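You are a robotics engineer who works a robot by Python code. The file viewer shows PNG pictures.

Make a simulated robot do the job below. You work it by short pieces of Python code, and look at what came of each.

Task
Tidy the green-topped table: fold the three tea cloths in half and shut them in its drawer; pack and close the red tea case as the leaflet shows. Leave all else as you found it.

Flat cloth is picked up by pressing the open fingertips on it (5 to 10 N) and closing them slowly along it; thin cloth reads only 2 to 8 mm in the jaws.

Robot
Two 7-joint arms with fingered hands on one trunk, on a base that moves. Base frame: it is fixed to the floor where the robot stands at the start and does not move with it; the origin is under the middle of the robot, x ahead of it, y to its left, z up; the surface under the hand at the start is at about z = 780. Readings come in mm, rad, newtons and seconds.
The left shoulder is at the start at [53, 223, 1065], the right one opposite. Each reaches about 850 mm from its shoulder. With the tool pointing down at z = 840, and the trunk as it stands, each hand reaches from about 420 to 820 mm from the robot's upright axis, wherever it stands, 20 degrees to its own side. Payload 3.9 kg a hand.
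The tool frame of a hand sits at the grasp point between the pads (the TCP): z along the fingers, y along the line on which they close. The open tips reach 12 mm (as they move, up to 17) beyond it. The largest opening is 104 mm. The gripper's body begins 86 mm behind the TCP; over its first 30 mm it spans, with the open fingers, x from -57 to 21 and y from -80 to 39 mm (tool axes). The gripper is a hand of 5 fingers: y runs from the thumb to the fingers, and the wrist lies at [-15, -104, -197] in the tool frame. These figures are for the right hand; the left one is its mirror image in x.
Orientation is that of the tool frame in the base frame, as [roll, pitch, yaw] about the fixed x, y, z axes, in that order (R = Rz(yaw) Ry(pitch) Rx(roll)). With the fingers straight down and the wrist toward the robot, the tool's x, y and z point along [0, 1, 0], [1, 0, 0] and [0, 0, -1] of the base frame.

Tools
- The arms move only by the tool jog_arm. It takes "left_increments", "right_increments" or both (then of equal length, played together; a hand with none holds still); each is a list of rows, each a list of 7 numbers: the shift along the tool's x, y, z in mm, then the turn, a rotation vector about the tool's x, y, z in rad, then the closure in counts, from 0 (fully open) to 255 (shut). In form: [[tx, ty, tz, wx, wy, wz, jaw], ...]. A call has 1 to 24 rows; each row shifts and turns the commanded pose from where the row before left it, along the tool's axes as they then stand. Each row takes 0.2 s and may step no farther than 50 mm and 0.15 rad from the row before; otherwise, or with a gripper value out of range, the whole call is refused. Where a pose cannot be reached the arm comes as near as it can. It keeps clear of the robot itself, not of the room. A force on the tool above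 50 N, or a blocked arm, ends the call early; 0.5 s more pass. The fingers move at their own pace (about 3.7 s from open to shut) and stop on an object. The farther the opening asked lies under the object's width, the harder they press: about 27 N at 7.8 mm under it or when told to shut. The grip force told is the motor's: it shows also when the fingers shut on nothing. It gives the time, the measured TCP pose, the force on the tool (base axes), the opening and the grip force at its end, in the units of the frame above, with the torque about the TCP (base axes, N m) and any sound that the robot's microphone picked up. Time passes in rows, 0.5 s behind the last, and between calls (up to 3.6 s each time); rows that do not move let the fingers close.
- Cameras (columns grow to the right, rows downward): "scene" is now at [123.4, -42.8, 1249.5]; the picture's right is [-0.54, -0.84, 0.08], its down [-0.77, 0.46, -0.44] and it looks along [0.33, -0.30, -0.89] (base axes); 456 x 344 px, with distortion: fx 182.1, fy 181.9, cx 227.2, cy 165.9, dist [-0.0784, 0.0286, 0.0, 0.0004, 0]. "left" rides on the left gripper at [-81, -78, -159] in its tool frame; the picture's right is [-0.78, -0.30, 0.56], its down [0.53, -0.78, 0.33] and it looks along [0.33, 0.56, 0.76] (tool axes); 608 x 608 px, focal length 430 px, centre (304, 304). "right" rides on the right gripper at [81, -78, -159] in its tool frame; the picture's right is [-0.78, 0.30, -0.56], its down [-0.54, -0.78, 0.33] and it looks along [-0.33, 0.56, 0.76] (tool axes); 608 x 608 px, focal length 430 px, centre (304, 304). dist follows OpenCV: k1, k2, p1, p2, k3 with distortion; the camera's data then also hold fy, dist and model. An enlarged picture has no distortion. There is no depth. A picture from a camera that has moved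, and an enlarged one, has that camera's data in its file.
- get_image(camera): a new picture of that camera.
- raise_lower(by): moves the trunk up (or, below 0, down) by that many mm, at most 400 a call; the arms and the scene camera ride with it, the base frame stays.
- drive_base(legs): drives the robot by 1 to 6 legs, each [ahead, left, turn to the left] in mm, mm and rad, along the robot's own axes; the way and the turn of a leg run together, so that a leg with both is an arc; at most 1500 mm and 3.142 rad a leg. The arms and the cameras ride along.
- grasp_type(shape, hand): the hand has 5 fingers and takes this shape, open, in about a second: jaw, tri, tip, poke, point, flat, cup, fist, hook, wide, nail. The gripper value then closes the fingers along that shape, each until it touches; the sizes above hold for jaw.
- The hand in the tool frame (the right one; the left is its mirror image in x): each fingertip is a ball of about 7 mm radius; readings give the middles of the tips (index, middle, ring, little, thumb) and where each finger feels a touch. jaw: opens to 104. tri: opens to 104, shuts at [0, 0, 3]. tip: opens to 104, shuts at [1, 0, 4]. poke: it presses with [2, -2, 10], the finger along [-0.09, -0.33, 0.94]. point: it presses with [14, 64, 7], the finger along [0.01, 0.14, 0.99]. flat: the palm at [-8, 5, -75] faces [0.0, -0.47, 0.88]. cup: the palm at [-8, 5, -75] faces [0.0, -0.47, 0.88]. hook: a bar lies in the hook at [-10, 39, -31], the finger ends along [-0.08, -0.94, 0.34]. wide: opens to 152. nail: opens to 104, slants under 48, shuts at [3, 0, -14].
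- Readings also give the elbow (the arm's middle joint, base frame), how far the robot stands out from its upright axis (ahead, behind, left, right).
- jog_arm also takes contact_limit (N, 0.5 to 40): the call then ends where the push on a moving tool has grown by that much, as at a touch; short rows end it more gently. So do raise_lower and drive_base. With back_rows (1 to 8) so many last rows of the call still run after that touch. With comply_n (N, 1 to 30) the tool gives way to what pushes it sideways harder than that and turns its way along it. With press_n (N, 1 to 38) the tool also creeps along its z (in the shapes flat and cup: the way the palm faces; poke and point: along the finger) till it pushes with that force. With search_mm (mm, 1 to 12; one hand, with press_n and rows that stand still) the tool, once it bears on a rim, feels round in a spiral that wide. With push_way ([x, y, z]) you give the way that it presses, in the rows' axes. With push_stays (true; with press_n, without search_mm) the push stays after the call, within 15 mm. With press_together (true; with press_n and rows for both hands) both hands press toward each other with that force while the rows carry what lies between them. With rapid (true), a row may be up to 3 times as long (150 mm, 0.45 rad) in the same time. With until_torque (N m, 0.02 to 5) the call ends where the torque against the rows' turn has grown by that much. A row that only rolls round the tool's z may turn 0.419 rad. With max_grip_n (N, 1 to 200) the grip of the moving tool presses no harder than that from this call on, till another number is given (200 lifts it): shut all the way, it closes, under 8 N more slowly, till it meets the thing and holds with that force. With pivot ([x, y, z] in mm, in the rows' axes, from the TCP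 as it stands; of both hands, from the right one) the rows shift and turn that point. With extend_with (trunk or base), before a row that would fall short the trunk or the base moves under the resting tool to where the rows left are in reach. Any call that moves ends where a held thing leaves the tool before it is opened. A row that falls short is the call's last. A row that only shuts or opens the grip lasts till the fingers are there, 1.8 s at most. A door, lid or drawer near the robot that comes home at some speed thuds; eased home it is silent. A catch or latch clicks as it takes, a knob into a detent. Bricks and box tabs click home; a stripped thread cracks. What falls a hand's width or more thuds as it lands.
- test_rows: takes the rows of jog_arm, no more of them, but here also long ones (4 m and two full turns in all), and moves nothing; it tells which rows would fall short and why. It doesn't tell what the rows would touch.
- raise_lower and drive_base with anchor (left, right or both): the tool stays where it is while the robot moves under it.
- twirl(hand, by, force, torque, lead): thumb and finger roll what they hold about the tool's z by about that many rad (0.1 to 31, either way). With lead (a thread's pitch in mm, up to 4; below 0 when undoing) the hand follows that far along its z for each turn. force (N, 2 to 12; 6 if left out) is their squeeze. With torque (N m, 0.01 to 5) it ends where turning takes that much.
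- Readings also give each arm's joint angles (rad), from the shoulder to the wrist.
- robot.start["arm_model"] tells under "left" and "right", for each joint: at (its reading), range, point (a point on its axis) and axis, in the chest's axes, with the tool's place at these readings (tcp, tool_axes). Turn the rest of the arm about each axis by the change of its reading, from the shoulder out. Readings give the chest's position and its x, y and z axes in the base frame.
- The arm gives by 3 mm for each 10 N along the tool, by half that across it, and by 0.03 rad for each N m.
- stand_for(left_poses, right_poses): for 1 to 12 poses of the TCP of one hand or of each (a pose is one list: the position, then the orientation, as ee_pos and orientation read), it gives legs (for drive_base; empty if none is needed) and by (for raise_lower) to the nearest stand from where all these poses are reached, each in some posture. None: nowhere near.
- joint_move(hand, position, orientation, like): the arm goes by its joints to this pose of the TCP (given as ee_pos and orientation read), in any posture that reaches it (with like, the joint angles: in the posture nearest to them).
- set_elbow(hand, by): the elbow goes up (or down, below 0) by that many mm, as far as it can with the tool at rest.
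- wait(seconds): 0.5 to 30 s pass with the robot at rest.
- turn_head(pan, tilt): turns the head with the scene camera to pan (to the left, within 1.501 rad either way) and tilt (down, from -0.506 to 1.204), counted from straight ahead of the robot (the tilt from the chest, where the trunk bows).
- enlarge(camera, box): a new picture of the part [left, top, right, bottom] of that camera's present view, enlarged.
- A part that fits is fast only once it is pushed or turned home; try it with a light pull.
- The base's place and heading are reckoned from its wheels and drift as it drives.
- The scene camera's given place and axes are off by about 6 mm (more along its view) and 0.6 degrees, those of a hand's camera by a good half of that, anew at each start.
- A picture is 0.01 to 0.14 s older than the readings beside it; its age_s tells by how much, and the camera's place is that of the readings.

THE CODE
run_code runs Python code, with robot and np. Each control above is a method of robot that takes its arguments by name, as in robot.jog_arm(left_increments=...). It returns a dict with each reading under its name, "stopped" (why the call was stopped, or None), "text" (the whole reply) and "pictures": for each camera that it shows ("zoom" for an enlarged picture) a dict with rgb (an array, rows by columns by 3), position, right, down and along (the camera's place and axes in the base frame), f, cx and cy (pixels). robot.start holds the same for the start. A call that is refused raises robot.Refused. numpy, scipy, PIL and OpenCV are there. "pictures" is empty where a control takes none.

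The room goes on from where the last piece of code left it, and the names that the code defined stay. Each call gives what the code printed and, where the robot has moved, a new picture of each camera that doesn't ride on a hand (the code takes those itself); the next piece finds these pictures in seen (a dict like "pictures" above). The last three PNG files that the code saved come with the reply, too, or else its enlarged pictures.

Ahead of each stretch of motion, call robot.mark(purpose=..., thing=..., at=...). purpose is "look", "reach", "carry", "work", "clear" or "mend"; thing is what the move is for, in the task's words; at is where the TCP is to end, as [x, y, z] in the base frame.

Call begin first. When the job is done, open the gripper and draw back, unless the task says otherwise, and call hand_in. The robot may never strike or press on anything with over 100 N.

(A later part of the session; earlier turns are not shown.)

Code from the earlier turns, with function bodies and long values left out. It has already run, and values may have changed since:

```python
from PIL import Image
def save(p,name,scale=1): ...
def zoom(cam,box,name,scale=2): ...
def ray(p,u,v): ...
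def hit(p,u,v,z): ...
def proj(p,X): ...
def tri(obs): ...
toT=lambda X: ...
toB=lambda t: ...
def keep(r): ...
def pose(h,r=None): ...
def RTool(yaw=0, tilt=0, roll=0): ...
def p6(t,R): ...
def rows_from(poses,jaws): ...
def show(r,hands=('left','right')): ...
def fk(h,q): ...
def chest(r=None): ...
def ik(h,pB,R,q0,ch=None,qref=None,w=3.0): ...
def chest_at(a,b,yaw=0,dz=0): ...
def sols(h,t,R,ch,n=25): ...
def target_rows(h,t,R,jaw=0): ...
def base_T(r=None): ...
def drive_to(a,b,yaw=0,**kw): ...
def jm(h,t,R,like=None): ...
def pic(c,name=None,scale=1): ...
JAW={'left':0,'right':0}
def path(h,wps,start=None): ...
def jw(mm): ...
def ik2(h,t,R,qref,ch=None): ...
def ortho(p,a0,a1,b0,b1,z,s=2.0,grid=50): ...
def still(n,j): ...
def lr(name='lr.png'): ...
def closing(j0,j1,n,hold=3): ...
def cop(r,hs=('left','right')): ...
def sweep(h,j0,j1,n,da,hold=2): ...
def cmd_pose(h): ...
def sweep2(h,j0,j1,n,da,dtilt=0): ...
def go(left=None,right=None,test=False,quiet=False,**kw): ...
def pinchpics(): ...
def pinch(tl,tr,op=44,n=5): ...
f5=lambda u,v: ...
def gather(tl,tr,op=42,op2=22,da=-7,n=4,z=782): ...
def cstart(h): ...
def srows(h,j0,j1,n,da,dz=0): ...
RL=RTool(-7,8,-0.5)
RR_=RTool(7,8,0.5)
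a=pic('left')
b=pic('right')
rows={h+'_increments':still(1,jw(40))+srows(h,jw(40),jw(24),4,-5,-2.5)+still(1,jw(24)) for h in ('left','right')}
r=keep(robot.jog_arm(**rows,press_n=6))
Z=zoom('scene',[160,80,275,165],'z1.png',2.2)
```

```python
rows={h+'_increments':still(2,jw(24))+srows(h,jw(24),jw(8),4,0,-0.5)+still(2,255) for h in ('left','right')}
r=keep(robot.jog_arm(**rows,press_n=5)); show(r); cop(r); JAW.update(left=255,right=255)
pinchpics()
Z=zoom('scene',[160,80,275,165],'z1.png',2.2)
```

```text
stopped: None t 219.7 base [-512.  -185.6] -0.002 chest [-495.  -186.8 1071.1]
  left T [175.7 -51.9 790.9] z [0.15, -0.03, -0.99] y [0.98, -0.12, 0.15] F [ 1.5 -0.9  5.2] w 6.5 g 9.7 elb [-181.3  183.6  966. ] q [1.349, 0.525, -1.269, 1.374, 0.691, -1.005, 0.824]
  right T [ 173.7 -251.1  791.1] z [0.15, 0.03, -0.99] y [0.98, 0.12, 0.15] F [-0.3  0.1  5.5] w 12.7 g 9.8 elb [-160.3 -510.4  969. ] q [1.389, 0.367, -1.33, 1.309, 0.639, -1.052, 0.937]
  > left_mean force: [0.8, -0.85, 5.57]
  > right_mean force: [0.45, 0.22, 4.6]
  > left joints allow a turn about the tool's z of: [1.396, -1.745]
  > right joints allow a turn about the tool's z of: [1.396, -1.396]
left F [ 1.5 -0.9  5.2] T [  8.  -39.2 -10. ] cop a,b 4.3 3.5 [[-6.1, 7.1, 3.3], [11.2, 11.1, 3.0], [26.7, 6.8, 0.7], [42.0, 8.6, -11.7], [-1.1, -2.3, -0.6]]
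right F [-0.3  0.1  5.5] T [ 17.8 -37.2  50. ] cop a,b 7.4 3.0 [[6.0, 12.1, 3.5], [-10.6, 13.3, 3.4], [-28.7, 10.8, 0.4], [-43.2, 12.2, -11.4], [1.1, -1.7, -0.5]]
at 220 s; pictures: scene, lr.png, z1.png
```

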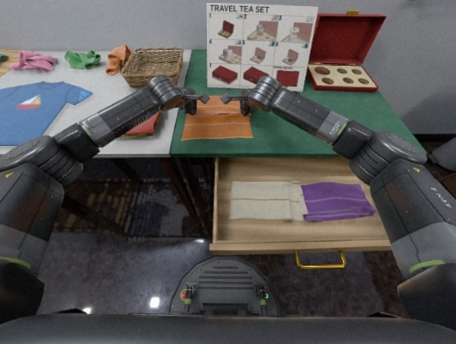

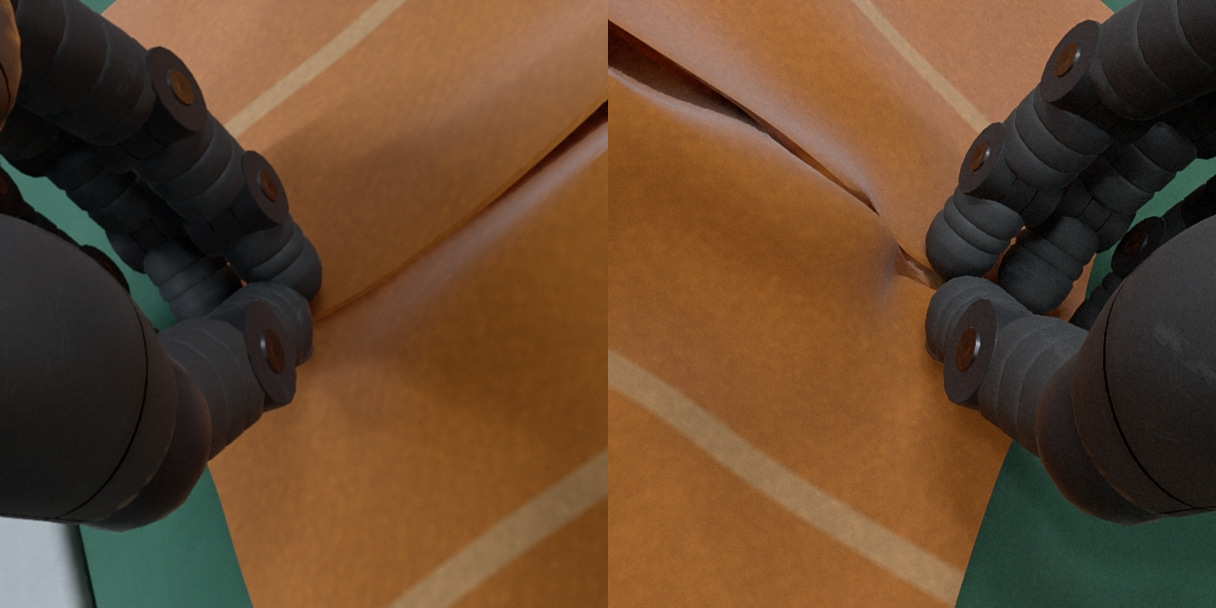

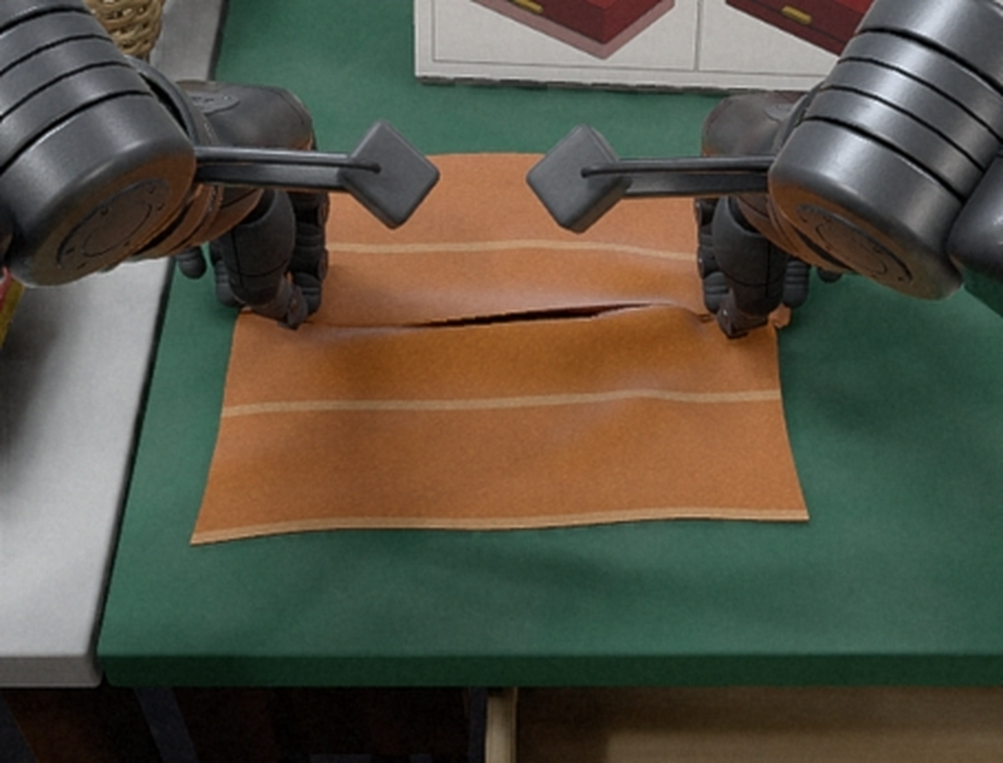

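```python
r=go(left=[([172,-51,812],RL,5,None)],right=[([171,-252,812],RR_,5,None)])
pinchpics()
Z=zoom('scene',[160,80,275,165],'z1.png',2.2)
Image.fromarray(ortho(Z,-20,340,-320,0,782,2)).save('o.png')
```

```text
stopped: stopped in row 5 (left hand): the held thing left the tool; the commanded pose is now the measured one t 221.0 base [-512.1 -185.6] -0.002 chest [-494.  -186.6 1071. ]
  left T [173.1 -50.5 809. ] z [0.13, -0.03, -0.99] y [0.98, -0.12, 0.13] F [-0.3  0.   0.1] w 0.0 g 1.3 elb [-179.8  185.9  974. ] q [1.377, 0.534, -1.253, 1.396, 0.73, -1.056, 0.805]
  right T [ 171.4 -251.1  807.9] z [0.13, 0.02, -0.99] y [0.98, 0.12, 0.13] F [-0.2 -0.5  0.2] w 9.1 g 10.1 elb [-158.3 -510.   978. ] q [1.417, 0.367, -1.318, 1.328, 0.67, -1.105, 0.918]
  > left joints allow a turn about the tool's z of: [1.396, -1.745]
  > right joints allow a turn about the tool's z of: [1.396, -1.396]
  > stopped in row 5 (left hand): the held thing left the tool; the commanded pose is now the measured one
at 221 s; pictures: scene, lr.png, z1.png, o.png
```

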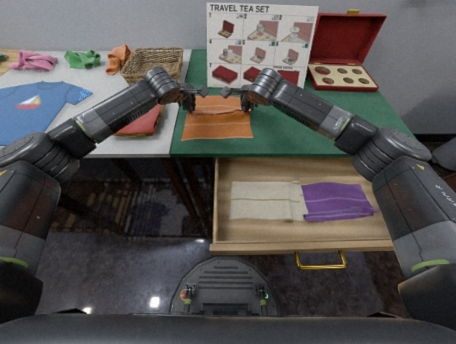

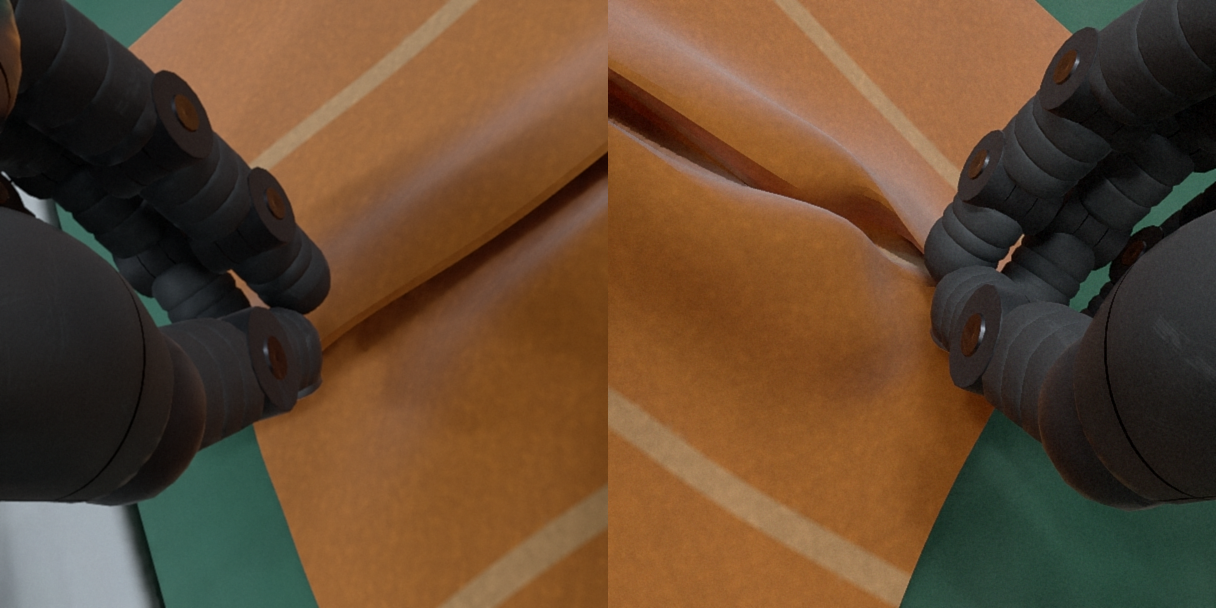

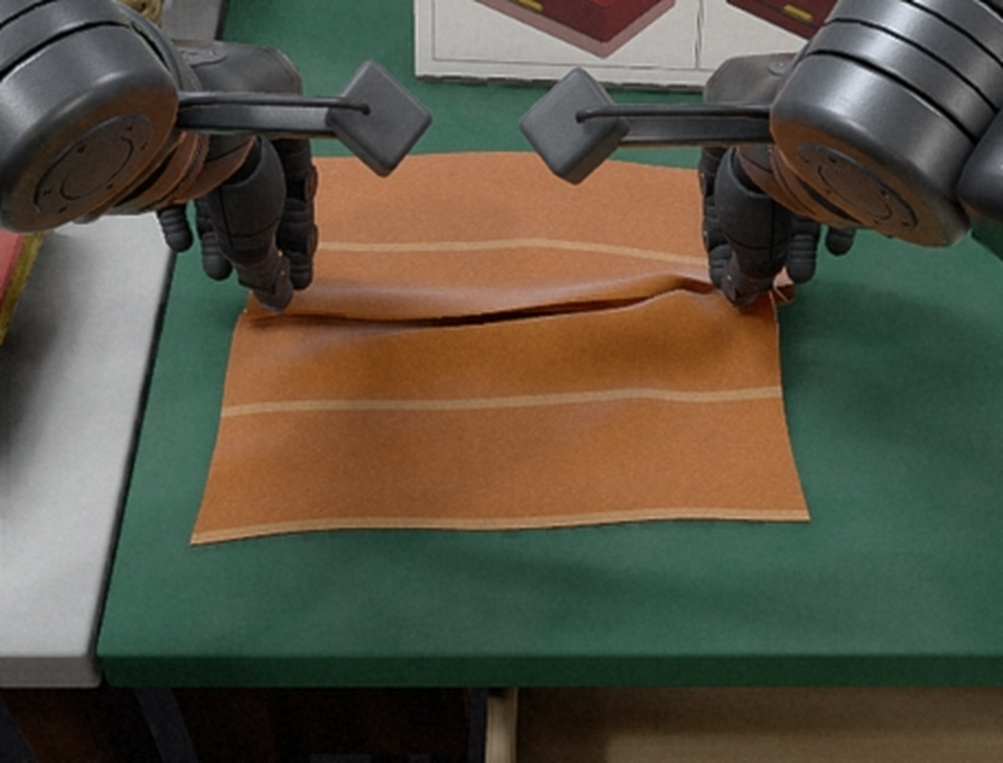

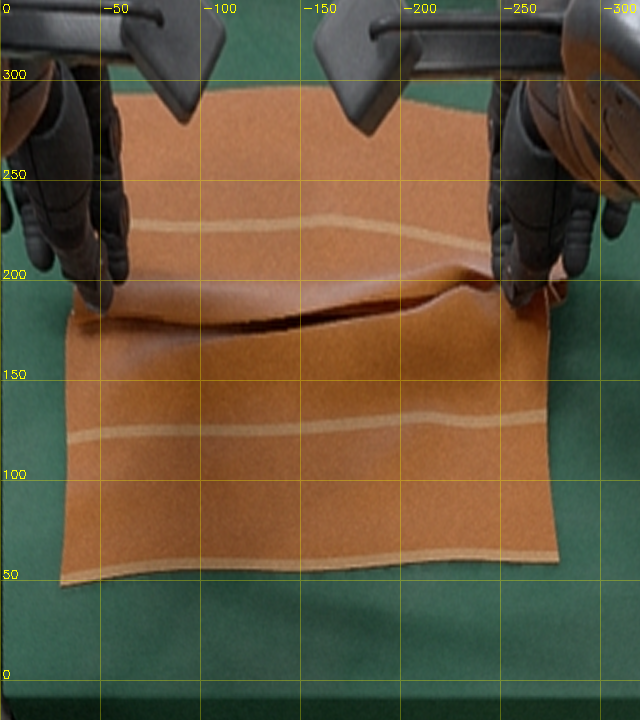

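```python
robot.mark(purpose='mend',thing='orange tea cloth',at=toB([-10,-250,793]).tolist())
RLm=RTool(-7,-3,-0.5); RRm=RTool(7,-3,0.5)
r=go(left=[(None,None,1,jw(22)),([160,-50,825],RL,3,None),([60,-48,820],RLm,8,None),([46,-48,796],RLm,4,None)],right=[(None,None,1,jw(22)),([160,-251,826],RR_,3,None),([68,-250,820],RRm,8,None),([56,-250,796],RRm,4,None)],quiet=True)
r=keep(robot.jog_arm(left_increments=still(5,jw(22))+srows('left',jw(22),jw(22),14,-45),right_increments=still(5,jw(22))+srows('right',jw(22),jw(22),14,-62),press_n=7)); show(r); cop(r)
a,b=lr()
Z=zoom('scene',[160,80,275,165],'z1.png',2.2)
Image.fromarray(ortho(Z,-20,340,-320,0,782,2)).save('o.png')
```

```text
stopped: None t 229.9 base [-512.1 -185.6] -0.002 chest [-495.5 -186.8 1071.1]
  left T [  1.8 -48.2 793. ] z [-0.04, -0.0, -1.0] y [0.99, -0.12, -0.04] F [2.2 0.1 6.4] w 20.8 g 0.0 elb [-228.4  248.4  964. ] q [1.272, 0.764, -1.257, 1.998, 0.759, -1.386, 1.066]
  right T [  -4.3 -250.9  792.9] z [-0.04, 0.01, -1.0] y [0.99, 0.12, -0.04] F [ 3.1 -0.6  7.2] w 23.1 g 0.1 elb [-190.8 -565.7  956. ] q [1.311, 0.552, -1.318, 1.946, 0.702, -1.482, 1.189]
  > left_touch: [[-8.3, 19.5, 12.4], -, -, -, -]
  > right_touch: [[10.6, 21.6, 11.8], -, -, -, -]
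  > left joints allow a turn about the tool's z of: [3.665, -2.094]
  > right joints allow a turn about the tool's z of: [2.094, -3.665]
left F [2.2 0.1 6.4] T [ -54.2 -133.6   30. ] cop a,b 17.1 -8.7 [[-5.1, 18.1, 3.8], [9.9, 13.8, 3.5], [26.6, 19.5, 0.2], [42.2, 20.0, -11.4], [-0.1, -18.3, 3.3]]
right F [ 3.1 -0.6  7.2] T [  91.  -144.7  -50. ] cop a,b 15.4 13.5 [[5.5, 20.2, 4.1], [-11.2, 17.9, 3.5], [-27.9, 17.7, 0.1], [-42.8, 20.5, -12.0], [0.4, -18.8, 2.3]]
at 230 s; pictures: scene, lr.png, z1.png, o.png
```

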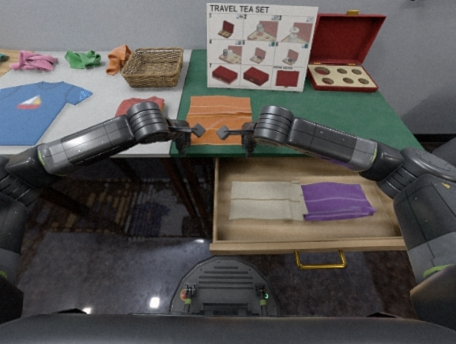

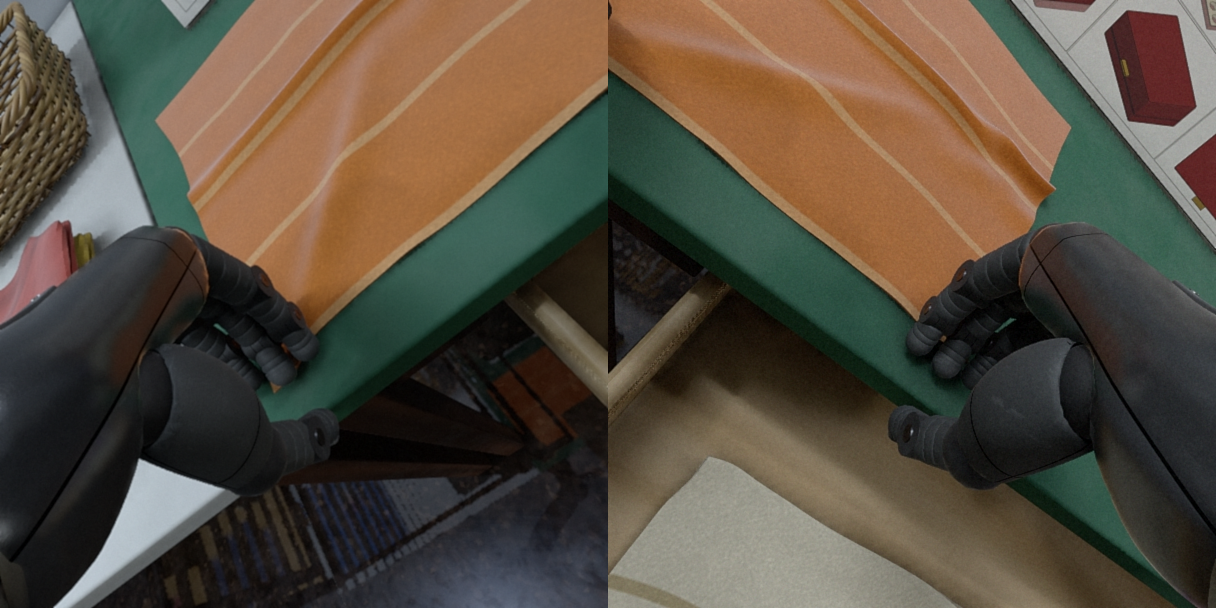

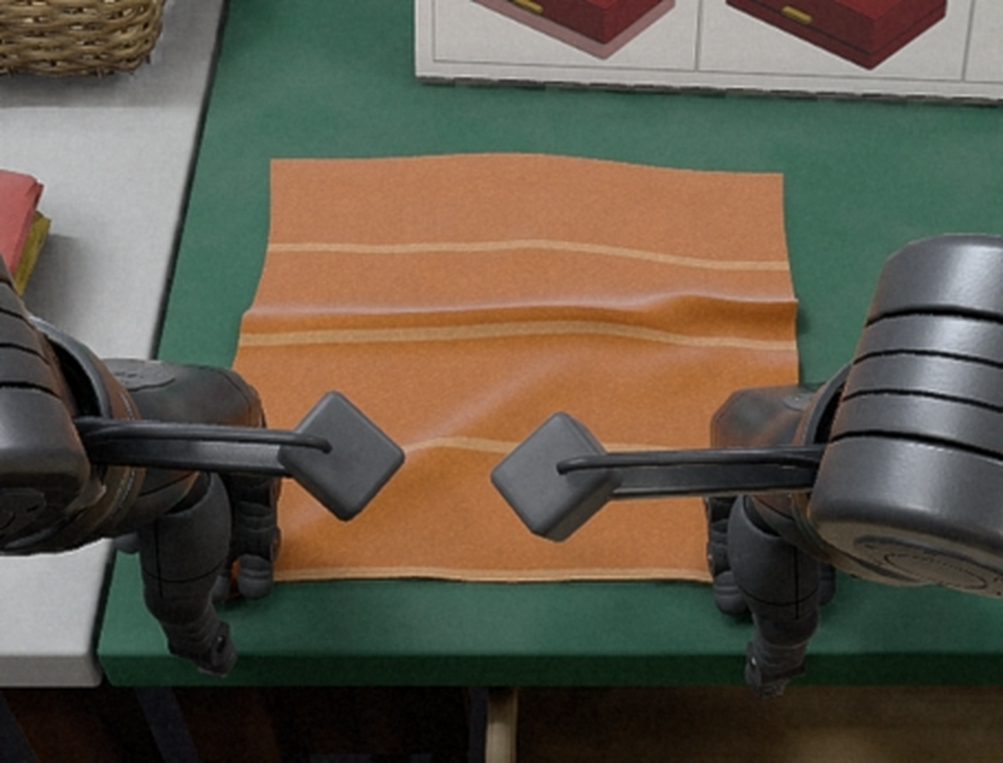

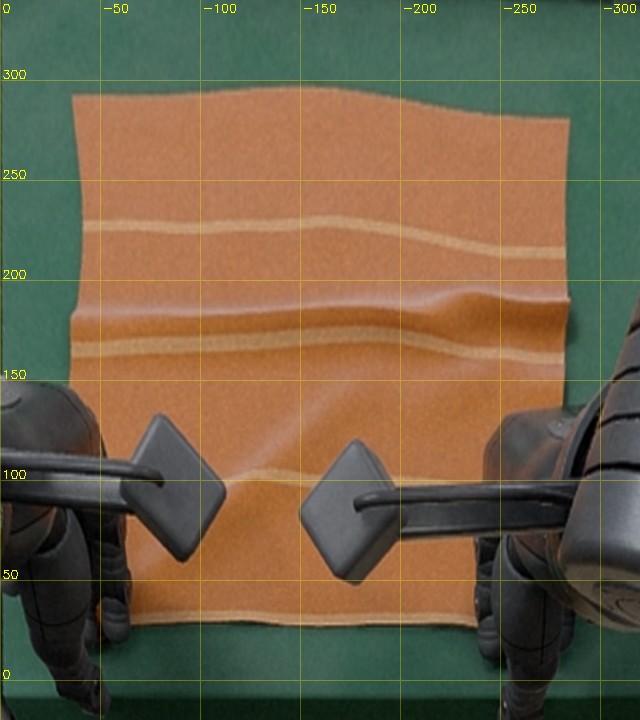

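```python
RL=RTool(-7,3.5,-0.5); RR_=RTool(7,3.5,0.5)
robot.mark(purpose='work',thing='orange tea cloth',at=toB([184,-252,793]).tolist())
r=go(left=[([4,-48,815],RLm,3,jw(50)),([90,-52,830],RL,6,None),([167,-56,815],RL,6,None)],right=[([-2,-250,815],RRm,3,jw(50)),([86,-252,830],RR_,6,None),([166,-254,815],RR_,6,None)])
a=pic('left');b=pic('right');Z=zoom('scene',[160,80,275,165],'z1.png',2.2)
Image.fromarray(np.hstack([ortho(p,60,280,-320,0,782,1.9,grid=20) for p in (a,b,Z)])).save('o.png')
pinchpics()
```

```text
stopped: None t 233.7 base [-512.1 -185.6] -0.002 chest [-493.8 -186.8 1071. ]
  left T [167.4 -55.5 813.2] z [0.05, -0.01, -1.0] y [0.99, -0.12, 0.05] F [-0.3 -0.1  0.3] w 50.4 g 0.0 elb [-173.3  174.   977. ] q [1.391, 0.494, -1.213, 1.351, 0.799, -1.145, 0.738]
  right T [ 166.2 -252.5  813.1] z [0.05, 0.01, -1.0] y [0.99, 0.12, 0.05] F [-0.2 -0.5 -0.1] w 50.4 g 0.0 elb [-154.8 -502.1  979. ] q [1.422, 0.34, -1.258, 1.281, 0.754, -1.178, 0.827]
  > left joints allow a turn about the tool's z of: [1.396, -1.571]
  > right joints allow a turn about the tool's z of: [1.396, -1.396]
at 234 s; pictures: scene, z1.png, o.png, lr.png
```

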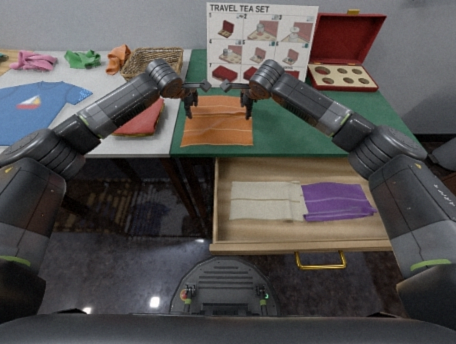

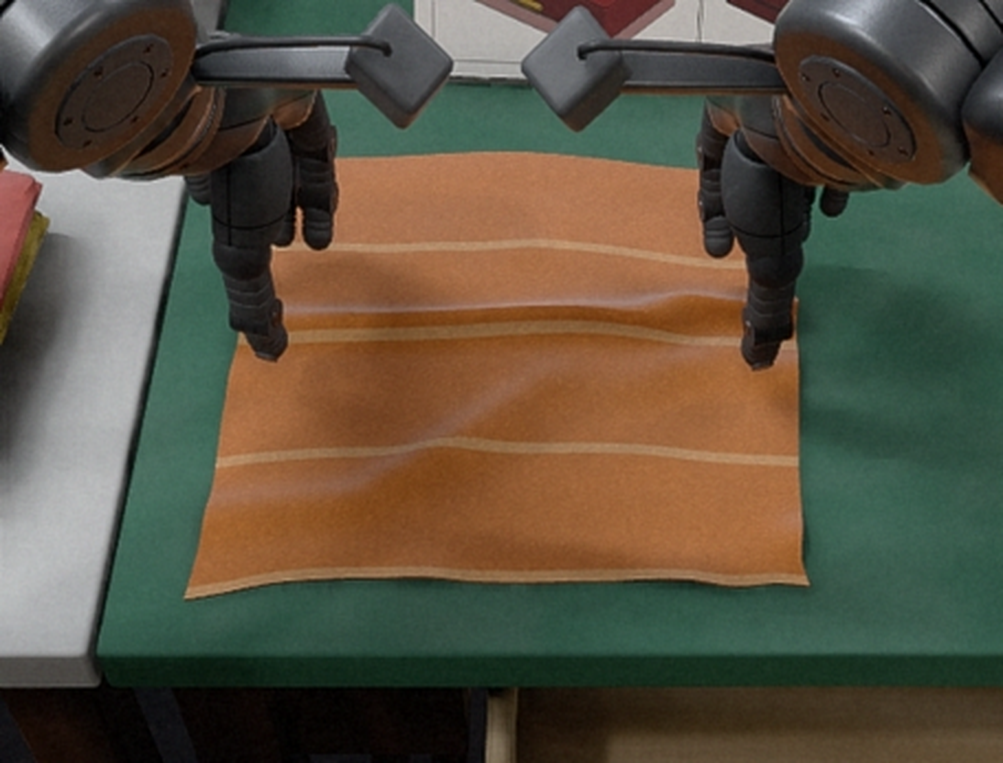

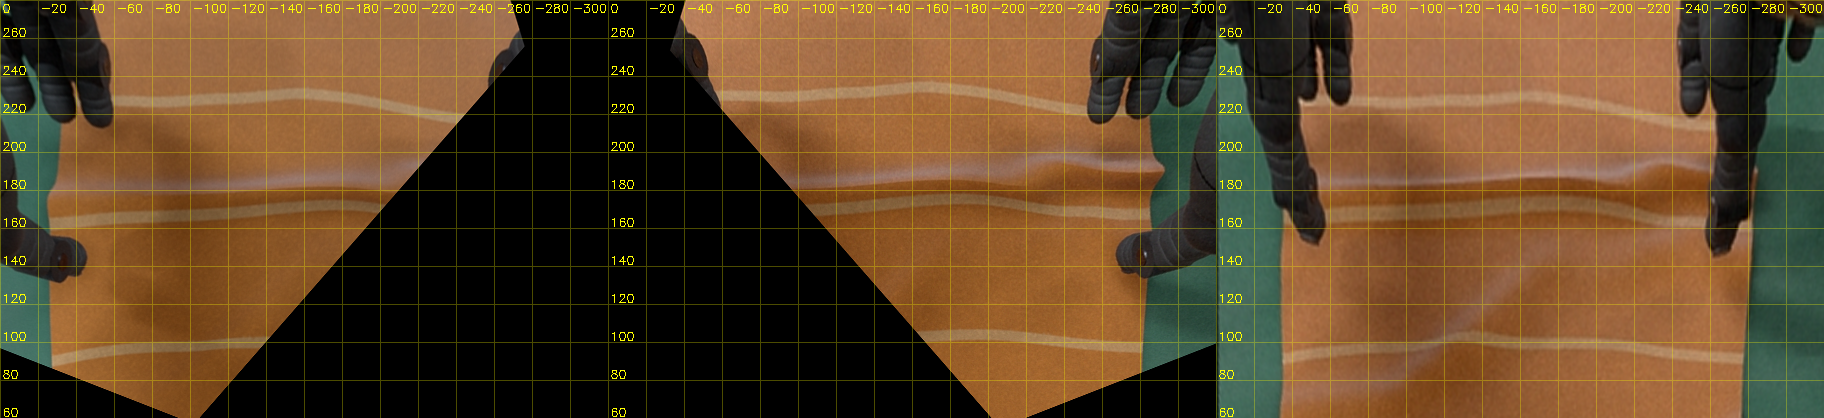

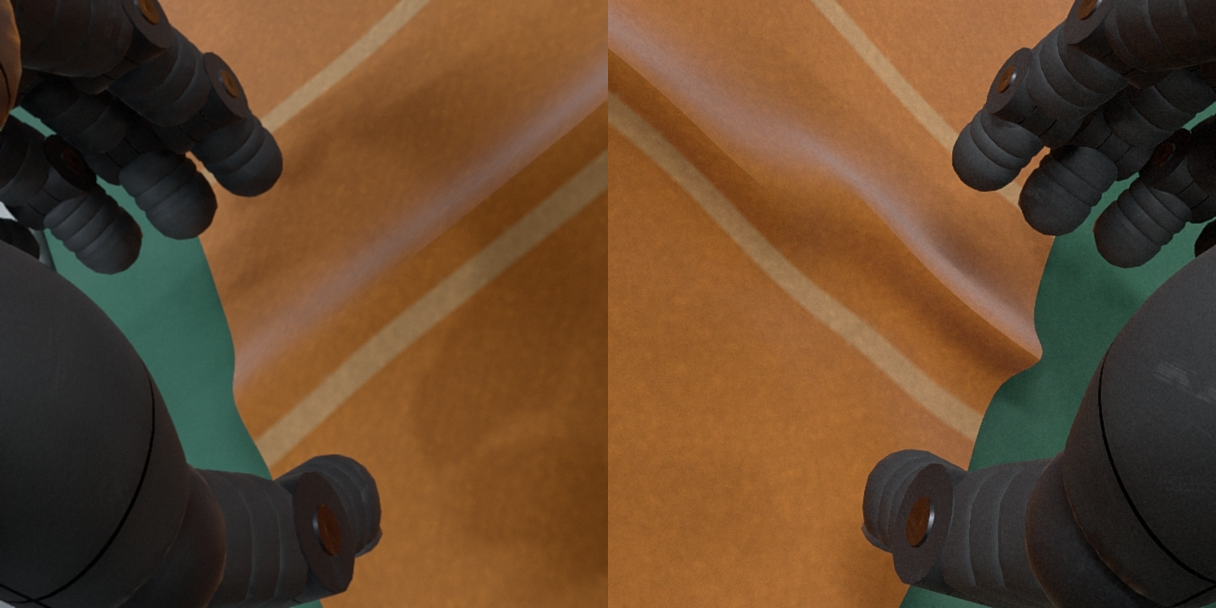

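```python
RR_=RTool(7,2.5,0.5)
r=go(left=[([166,-55,810],RL,5,jw(46)),([166,-55,796],RL,3,None)],right=[([153,-253,812],RR_,5,jw(26)),([156,-253,795],RR_,3,None)],quiet=True)
r=keep(robot.jog_arm(left_increments=still(6,jw(46)),right_increments=still(6,jw(26)),press_n=7)); show(r); cop(r)
pinchpics()
```

```text
stopped: None t 237.4 base [-512.1 -185.6] -0.002 chest [-495.6 -187.  1070.6]
  left T [165.9 -56.2 794.5] z [0.06, -0.02, -1.0] y [0.99, -0.12, 0.06] F [-1.2  0.4  8.2] w 46.0 g 0.1 elb [-175.6  175.6  968. ] q [1.365, 0.499, -1.236, 1.346, 0.78, -1.093, 0.757]
  right T [ 155.7 -252.7  793.3] z [0.04, 0.02, -1.0] y [0.99, 0.12, 0.05] F [-0.6 -0.7  6.4] w 26.0 g 0.0 elb [-159.7 -508.2  970. ] q [1.395, 0.36, -1.288, 1.314, 0.731, -1.154, 0.866]
  > left_mean force: [-0.68, 0.38, 5.79]
  > right_mean force: [-0.95, -0.6, 5.53]
  > left joints allow a turn about the tool's z of: [1.396, -1.571]
  > right joints allow a turn about the tool's z of: [1.396, -1.396]
left F [-1.2  0.4  8.2] T [ 45.6 274.8   0. ] cop a,b -31.9 5.1 [[-5.2, 30.8, 4.1], [11.6, 29.7, 3.9], [27.3, 30.6, 1.7], [41.8, 34.0, -12.9], [0.2, -32.6, 3.4]]
right F [-0.6 -0.7  6.4] T [ 36.4 170.8  40. ] cop a,b -25.7 6.9 [[5.6, 19.9, 3.5], [-11.3, 19.3, 4.2], [-28.3, 21.1, 0.3], [-42.5, 21.7, -11.8], [-0.2, -20.4, 2.7]]
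at 237 s; pictures: scene, lr.png
```

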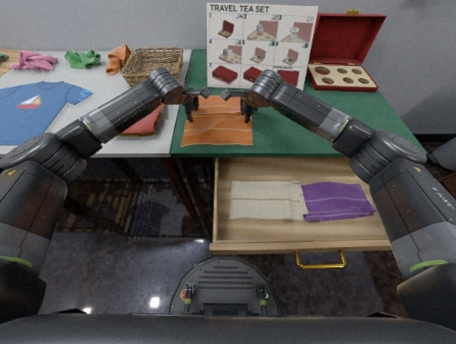

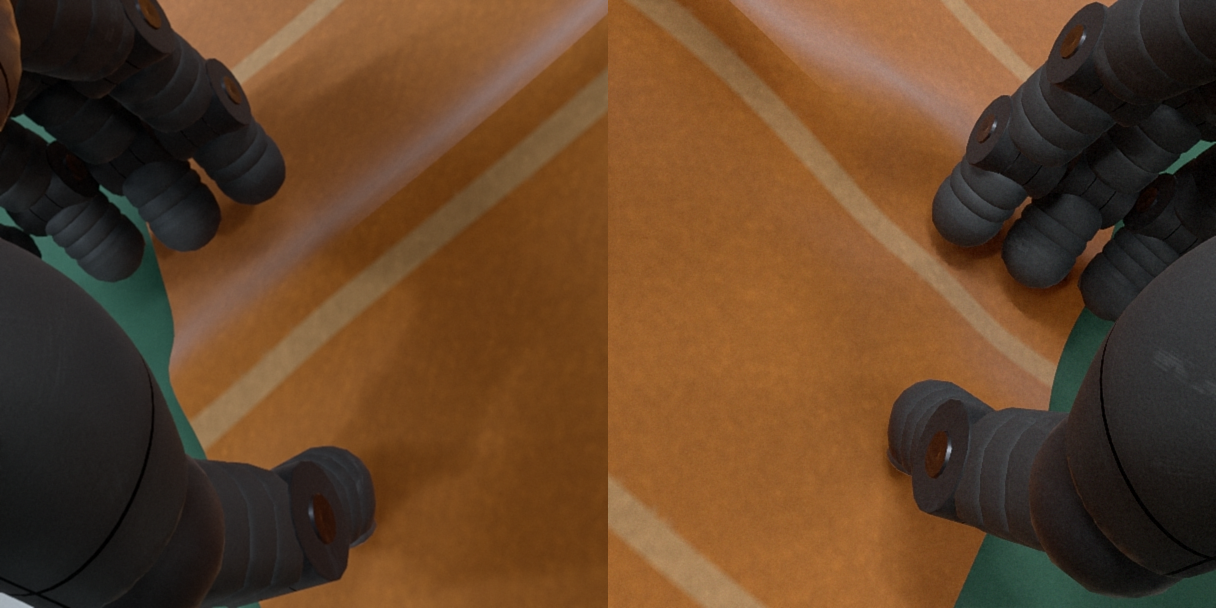

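```python
def tl(rows,deg):
    for x in rows: x[3]=float(-np.radians(deg)/len(rows))
    return rows
rl=still(1,jw(46))+tl(srows('left',jw(46),jw(26),5,9,-0.8),1.5)+still(1,jw(26))
rr=still(1,jw(26))+still(1,jw(26))+tl(srows('right',jw(26),jw(13),4,6,-0.5),3)+still(1,jw(13))
r=keep(robot.jog_arm(left_increments=rl,right_increments=rr,press_n=7)); show(r); cop(r); JAW.update(left=jw(26),right=jw(13))
pinchpics()
Z=zoom('scene',[160,80,275,165],'z1.png',2.2)
```

```text
stopped: None t 239.3 base [-512.1 -185.6] -0.002 chest [-495.9 -187.  1070.6]
  left T [174.2 -56.6 795.2] z [0.08, -0.02, -1.0] y [0.99, -0.12, 0.08] F [-3.9  0.1  6.3] w 35.9 g 5.9 elb [-174.8  171.6  968. ] q [1.363, 0.485, -1.232, 1.319, 0.759, -1.072, 0.759]
  right T [ 161.3 -253.1  790.4] z [0.1, 0.02, -1.0] y [0.99, 0.13, 0.1] F [-2.4 -1.2  4.3] w 13.8 g 7.9 elb [-161.3 -510.6  966. ] q [1.377, 0.367, -1.295, 1.326, 0.672, -1.115, 0.892]
  > left joints allow a turn about the tool's z of: [1.396, -1.571]
  > right joints allow a turn about the tool's z of: [1.396, -1.396]
left F [-3.9  0.1  6.3] T [ 49.7 255.2  20. ] cop a,b -33.7 7.7 [[-5.9, 19.6, 3.4], [11.4, 18.9, 4.5], [27.6, 17.1, 0.8], [41.7, 20.2, -12.7], [0.0, -35.2, 3.1]]
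right F [-2.4 -1.2  4.3] T [42.9 39.4 30. ] cop a,b -3.0 13.1 [[6.2, 9.2, 1.9], [-10.9, 12.2, 1.4], [-28.5, 9.3, -0.5], [-42.9, 12.2, -12.4], [1.3, -4.4, 0.4]]
at 240 s; pictures: scene, lr.png, z1.png
```

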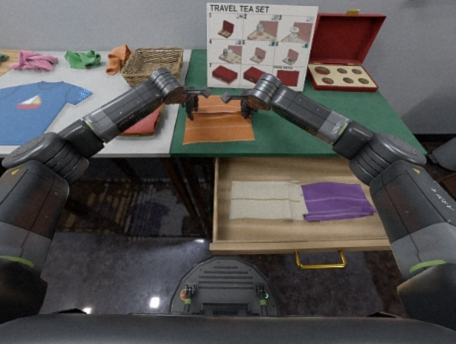

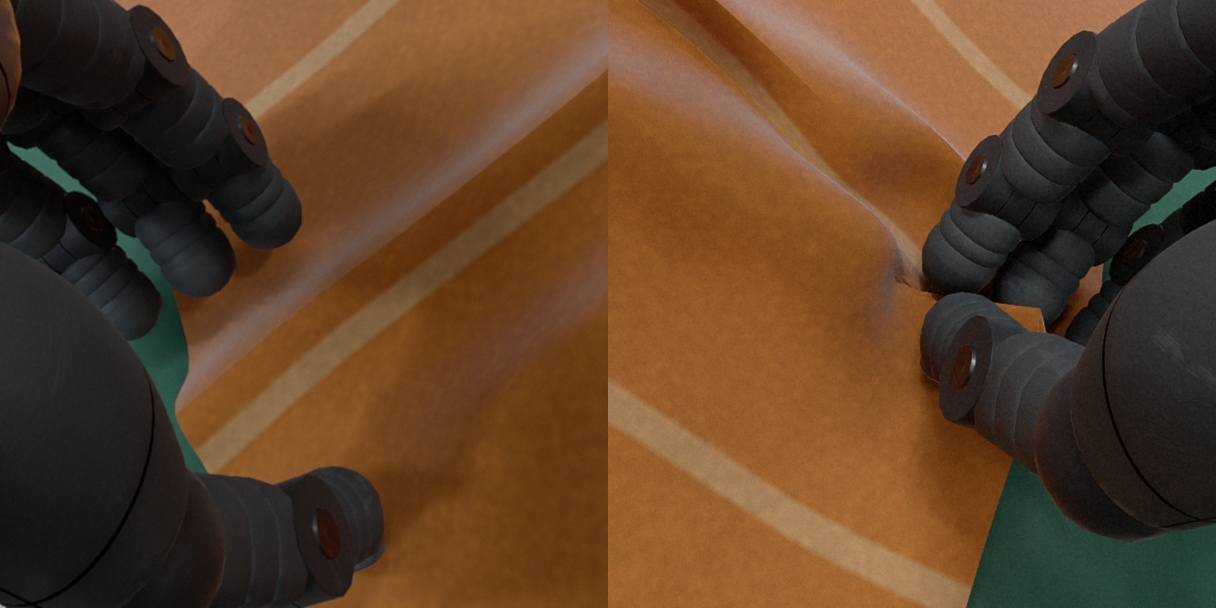

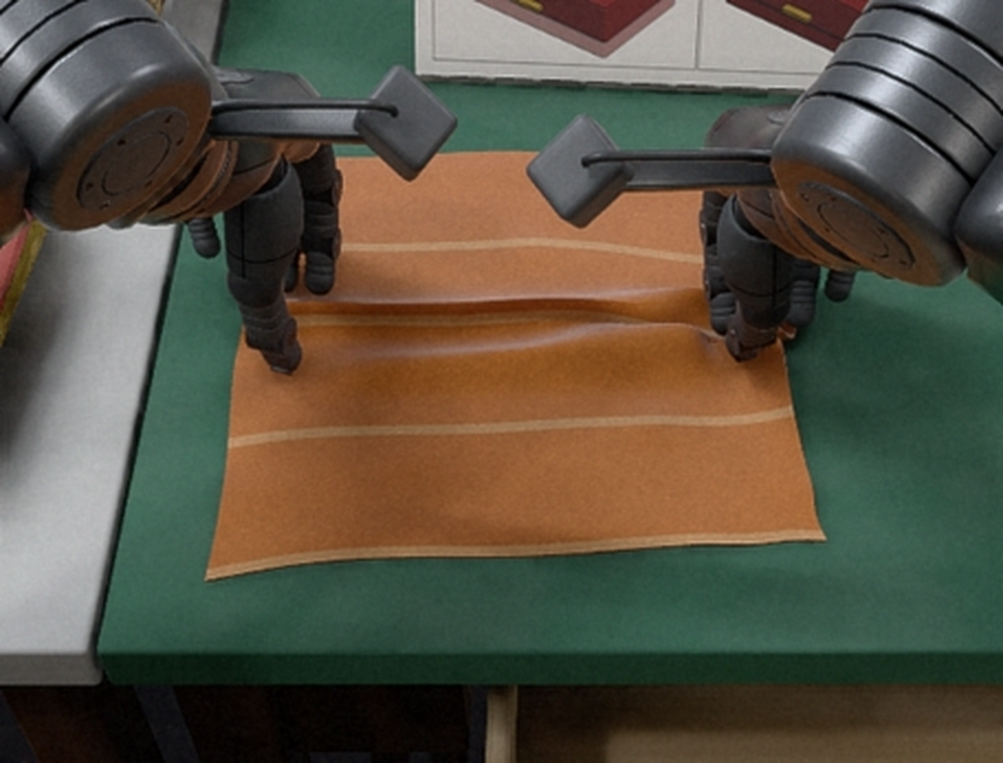

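```python
rl=still(2,jw(26))+tl(srows('left',jw(26),jw(13),4,7,-1.5),1.5)+still(2,jw(13))
r=keep(robot.jog_arm(left_increments=rl,press_n=5)); show(r); cop(r); JAW.update(left=jw(13))
pinchpics()
Z=zoom('scene',[160,80,275,165],'z1.png',2.2)
```

```text
stopped: None t 242.0 base [-512.1 -185.6] -0.002 chest [-495.1 -186.9 1070.5]
  left T [182.  -56.7 792.7] z [0.11, -0.03, -0.99] y [0.99, -0.12, 0.12] F [-1.5 -0.9  5.2] w 6.5 g 0.9 elb [-174.5  170.7  964. ] q [1.353, 0.483, -1.232, 1.309, 0.724, -1.033, 0.766]
  right T [ 162.5 -253.2  791.6] z [0.1, 0.02, -0.99] y [0.99, 0.13, 0.1] F [1.5 0.2 6.6] w 8.3 g 0.6 elb [-162.  -511.8  966. ] q [1.377, 0.37, -1.293, 1.333, 0.667, -1.112, 0.897]
  > left_mean force: [-2.73, -0.07, 5.72]
  > right_mean force: [1.67, -0.24, 6.22]
  > left joints allow a turn about the tool's z of: [1.396, -1.571]
left F [-1.5 -0.9  5.2] T [-8.  39.2  0. ] cop a,b -4.3 0.4 [[-6.9, 7.0, 4.4], [11.6, 6.5, 3.9], [26.9, 2.7, 0.3], [41.1, 5.7, -12.3], [-0.6, -11.4, 1.8]]
right F [1.5 0.2 6.6] T [23.3 35.4 10. ] cop a,b -7.8 3.2 [[5.4, 10.3, 4.7], [-11.1, 11.4, 4.0], [-27.7, 5.8, -0.2], [-42.9, 7.1, -12.0], [1.1, -6.2, 0.8]]
at 242 s; pictures: scene, lr.png, z1.png
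```

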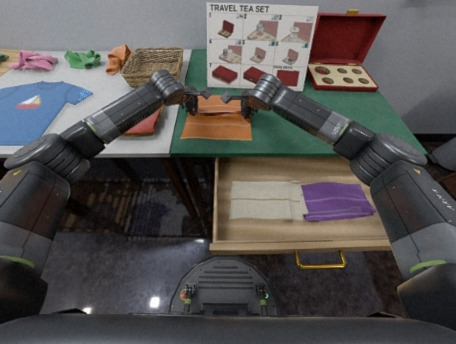

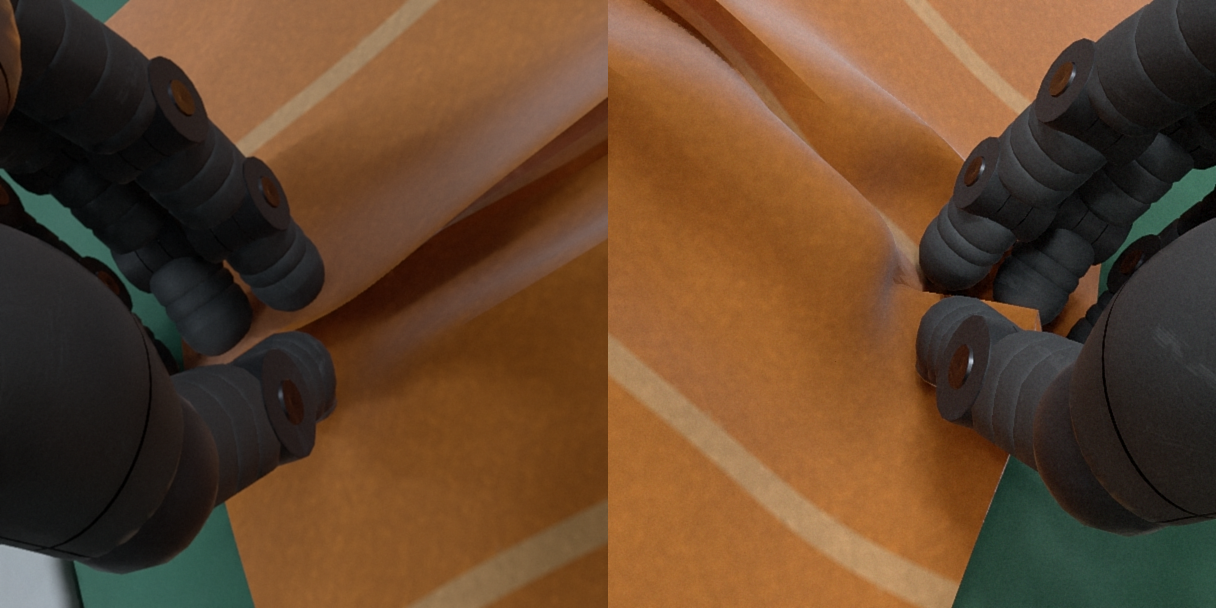

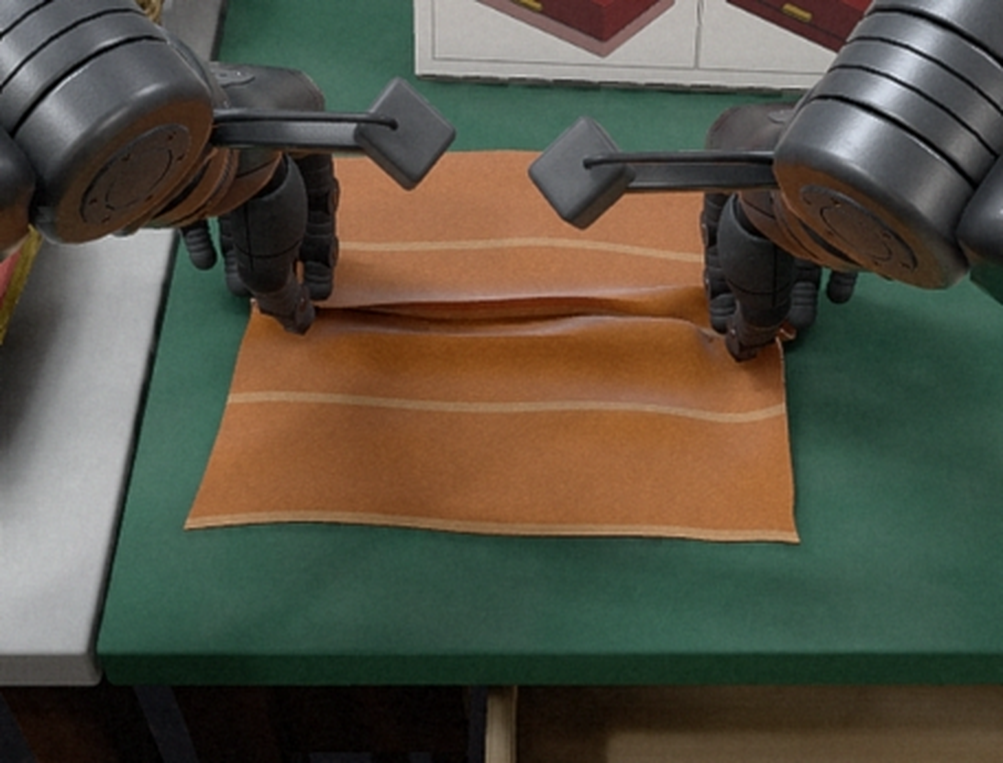

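```python
robot.mark(purpose='mend',thing='orange tea cloth',at=toB([186,-56,793]).tolist())
R1_=RTool(-7,0.5,-0.5)
r=go(left=[([182,-56,806],RTool(-7,4,-0.5),3,jw(32)),([186,-56,806],R1_,3,None),([186,-56,795],R1_,3,None)],quiet=True)
r=keep(robot.jog_arm(left_increments=still(5,jw(32))+srows('left',jw(32),jw(84),10,0)+still(1,jw(84)),press_n=9)); show(r); cop(r); JAW.update(left=jw(84))
a=pic('left');Z=zoom('scene',[160,80,275,165],'z1.png',2.2)
Image.fromarray(np.hstack([ortho(p,60,280,-320,0,782,1.9,grid=20) for p in (a,Z)])).save('o.png')
pinchpics()
```

```text
stopped: None t 251.1 base [-512.2 -185.7] -0.002 chest [-496.5 -186.7 1070.6]
  left T [185.7 -56.1 792. ] z [0.01, -0.01, -1.0] y [0.99, -0.12, 0.02] F [-6.4  1.  10.5] w 85.0 g 0.0 elb [-164.5  151.3  972. ] q [1.388, 0.419, -1.211, 1.176, 0.833, -1.096, 0.653]
  right T [ 162.5 -253.   792.4] z [0.1, 0.02, -0.99] y [0.99, 0.13, 0.11] F [1.9 0.8 5.9] w 2.1 g 0.6 elb [-161.3 -510.6  966. ] q [1.377, 0.368, -1.293, 1.328, 0.667, -1.11, 0.894]
  > left_mean force: [-0.38, 0.11, 7.33]
  > right_mean force: [1.02, 0.38, 6.77]
  > left joints allow a turn about the tool's z of: [1.047, -1.396]
left F [-6.4  1.  10.5] T [  32.2 -156.7  120. ] cop a,b 21.7 2.0 [[-5.9, 49.5, 4.1], [10.4, 46.9, 4.5], [28.1, 48.7, 0.0], [41.4, 45.9, -14.3], [-0.3, -54.0, 2.9]]
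right F [1.9 0.8 5.9] T [ 25.6 -25.4  10. ] cop a,b 0.8 2.9 [[5.8, 7.9, 5.2], [-10.9, 10.1, 3.3], [-27.9, 2.5, 0.9], [-41.8, 4.6, -12.2], [0.9, -5.9, 1.6]]
at 251 s; pictures: scene, z1.png, o.png, lr.png
```

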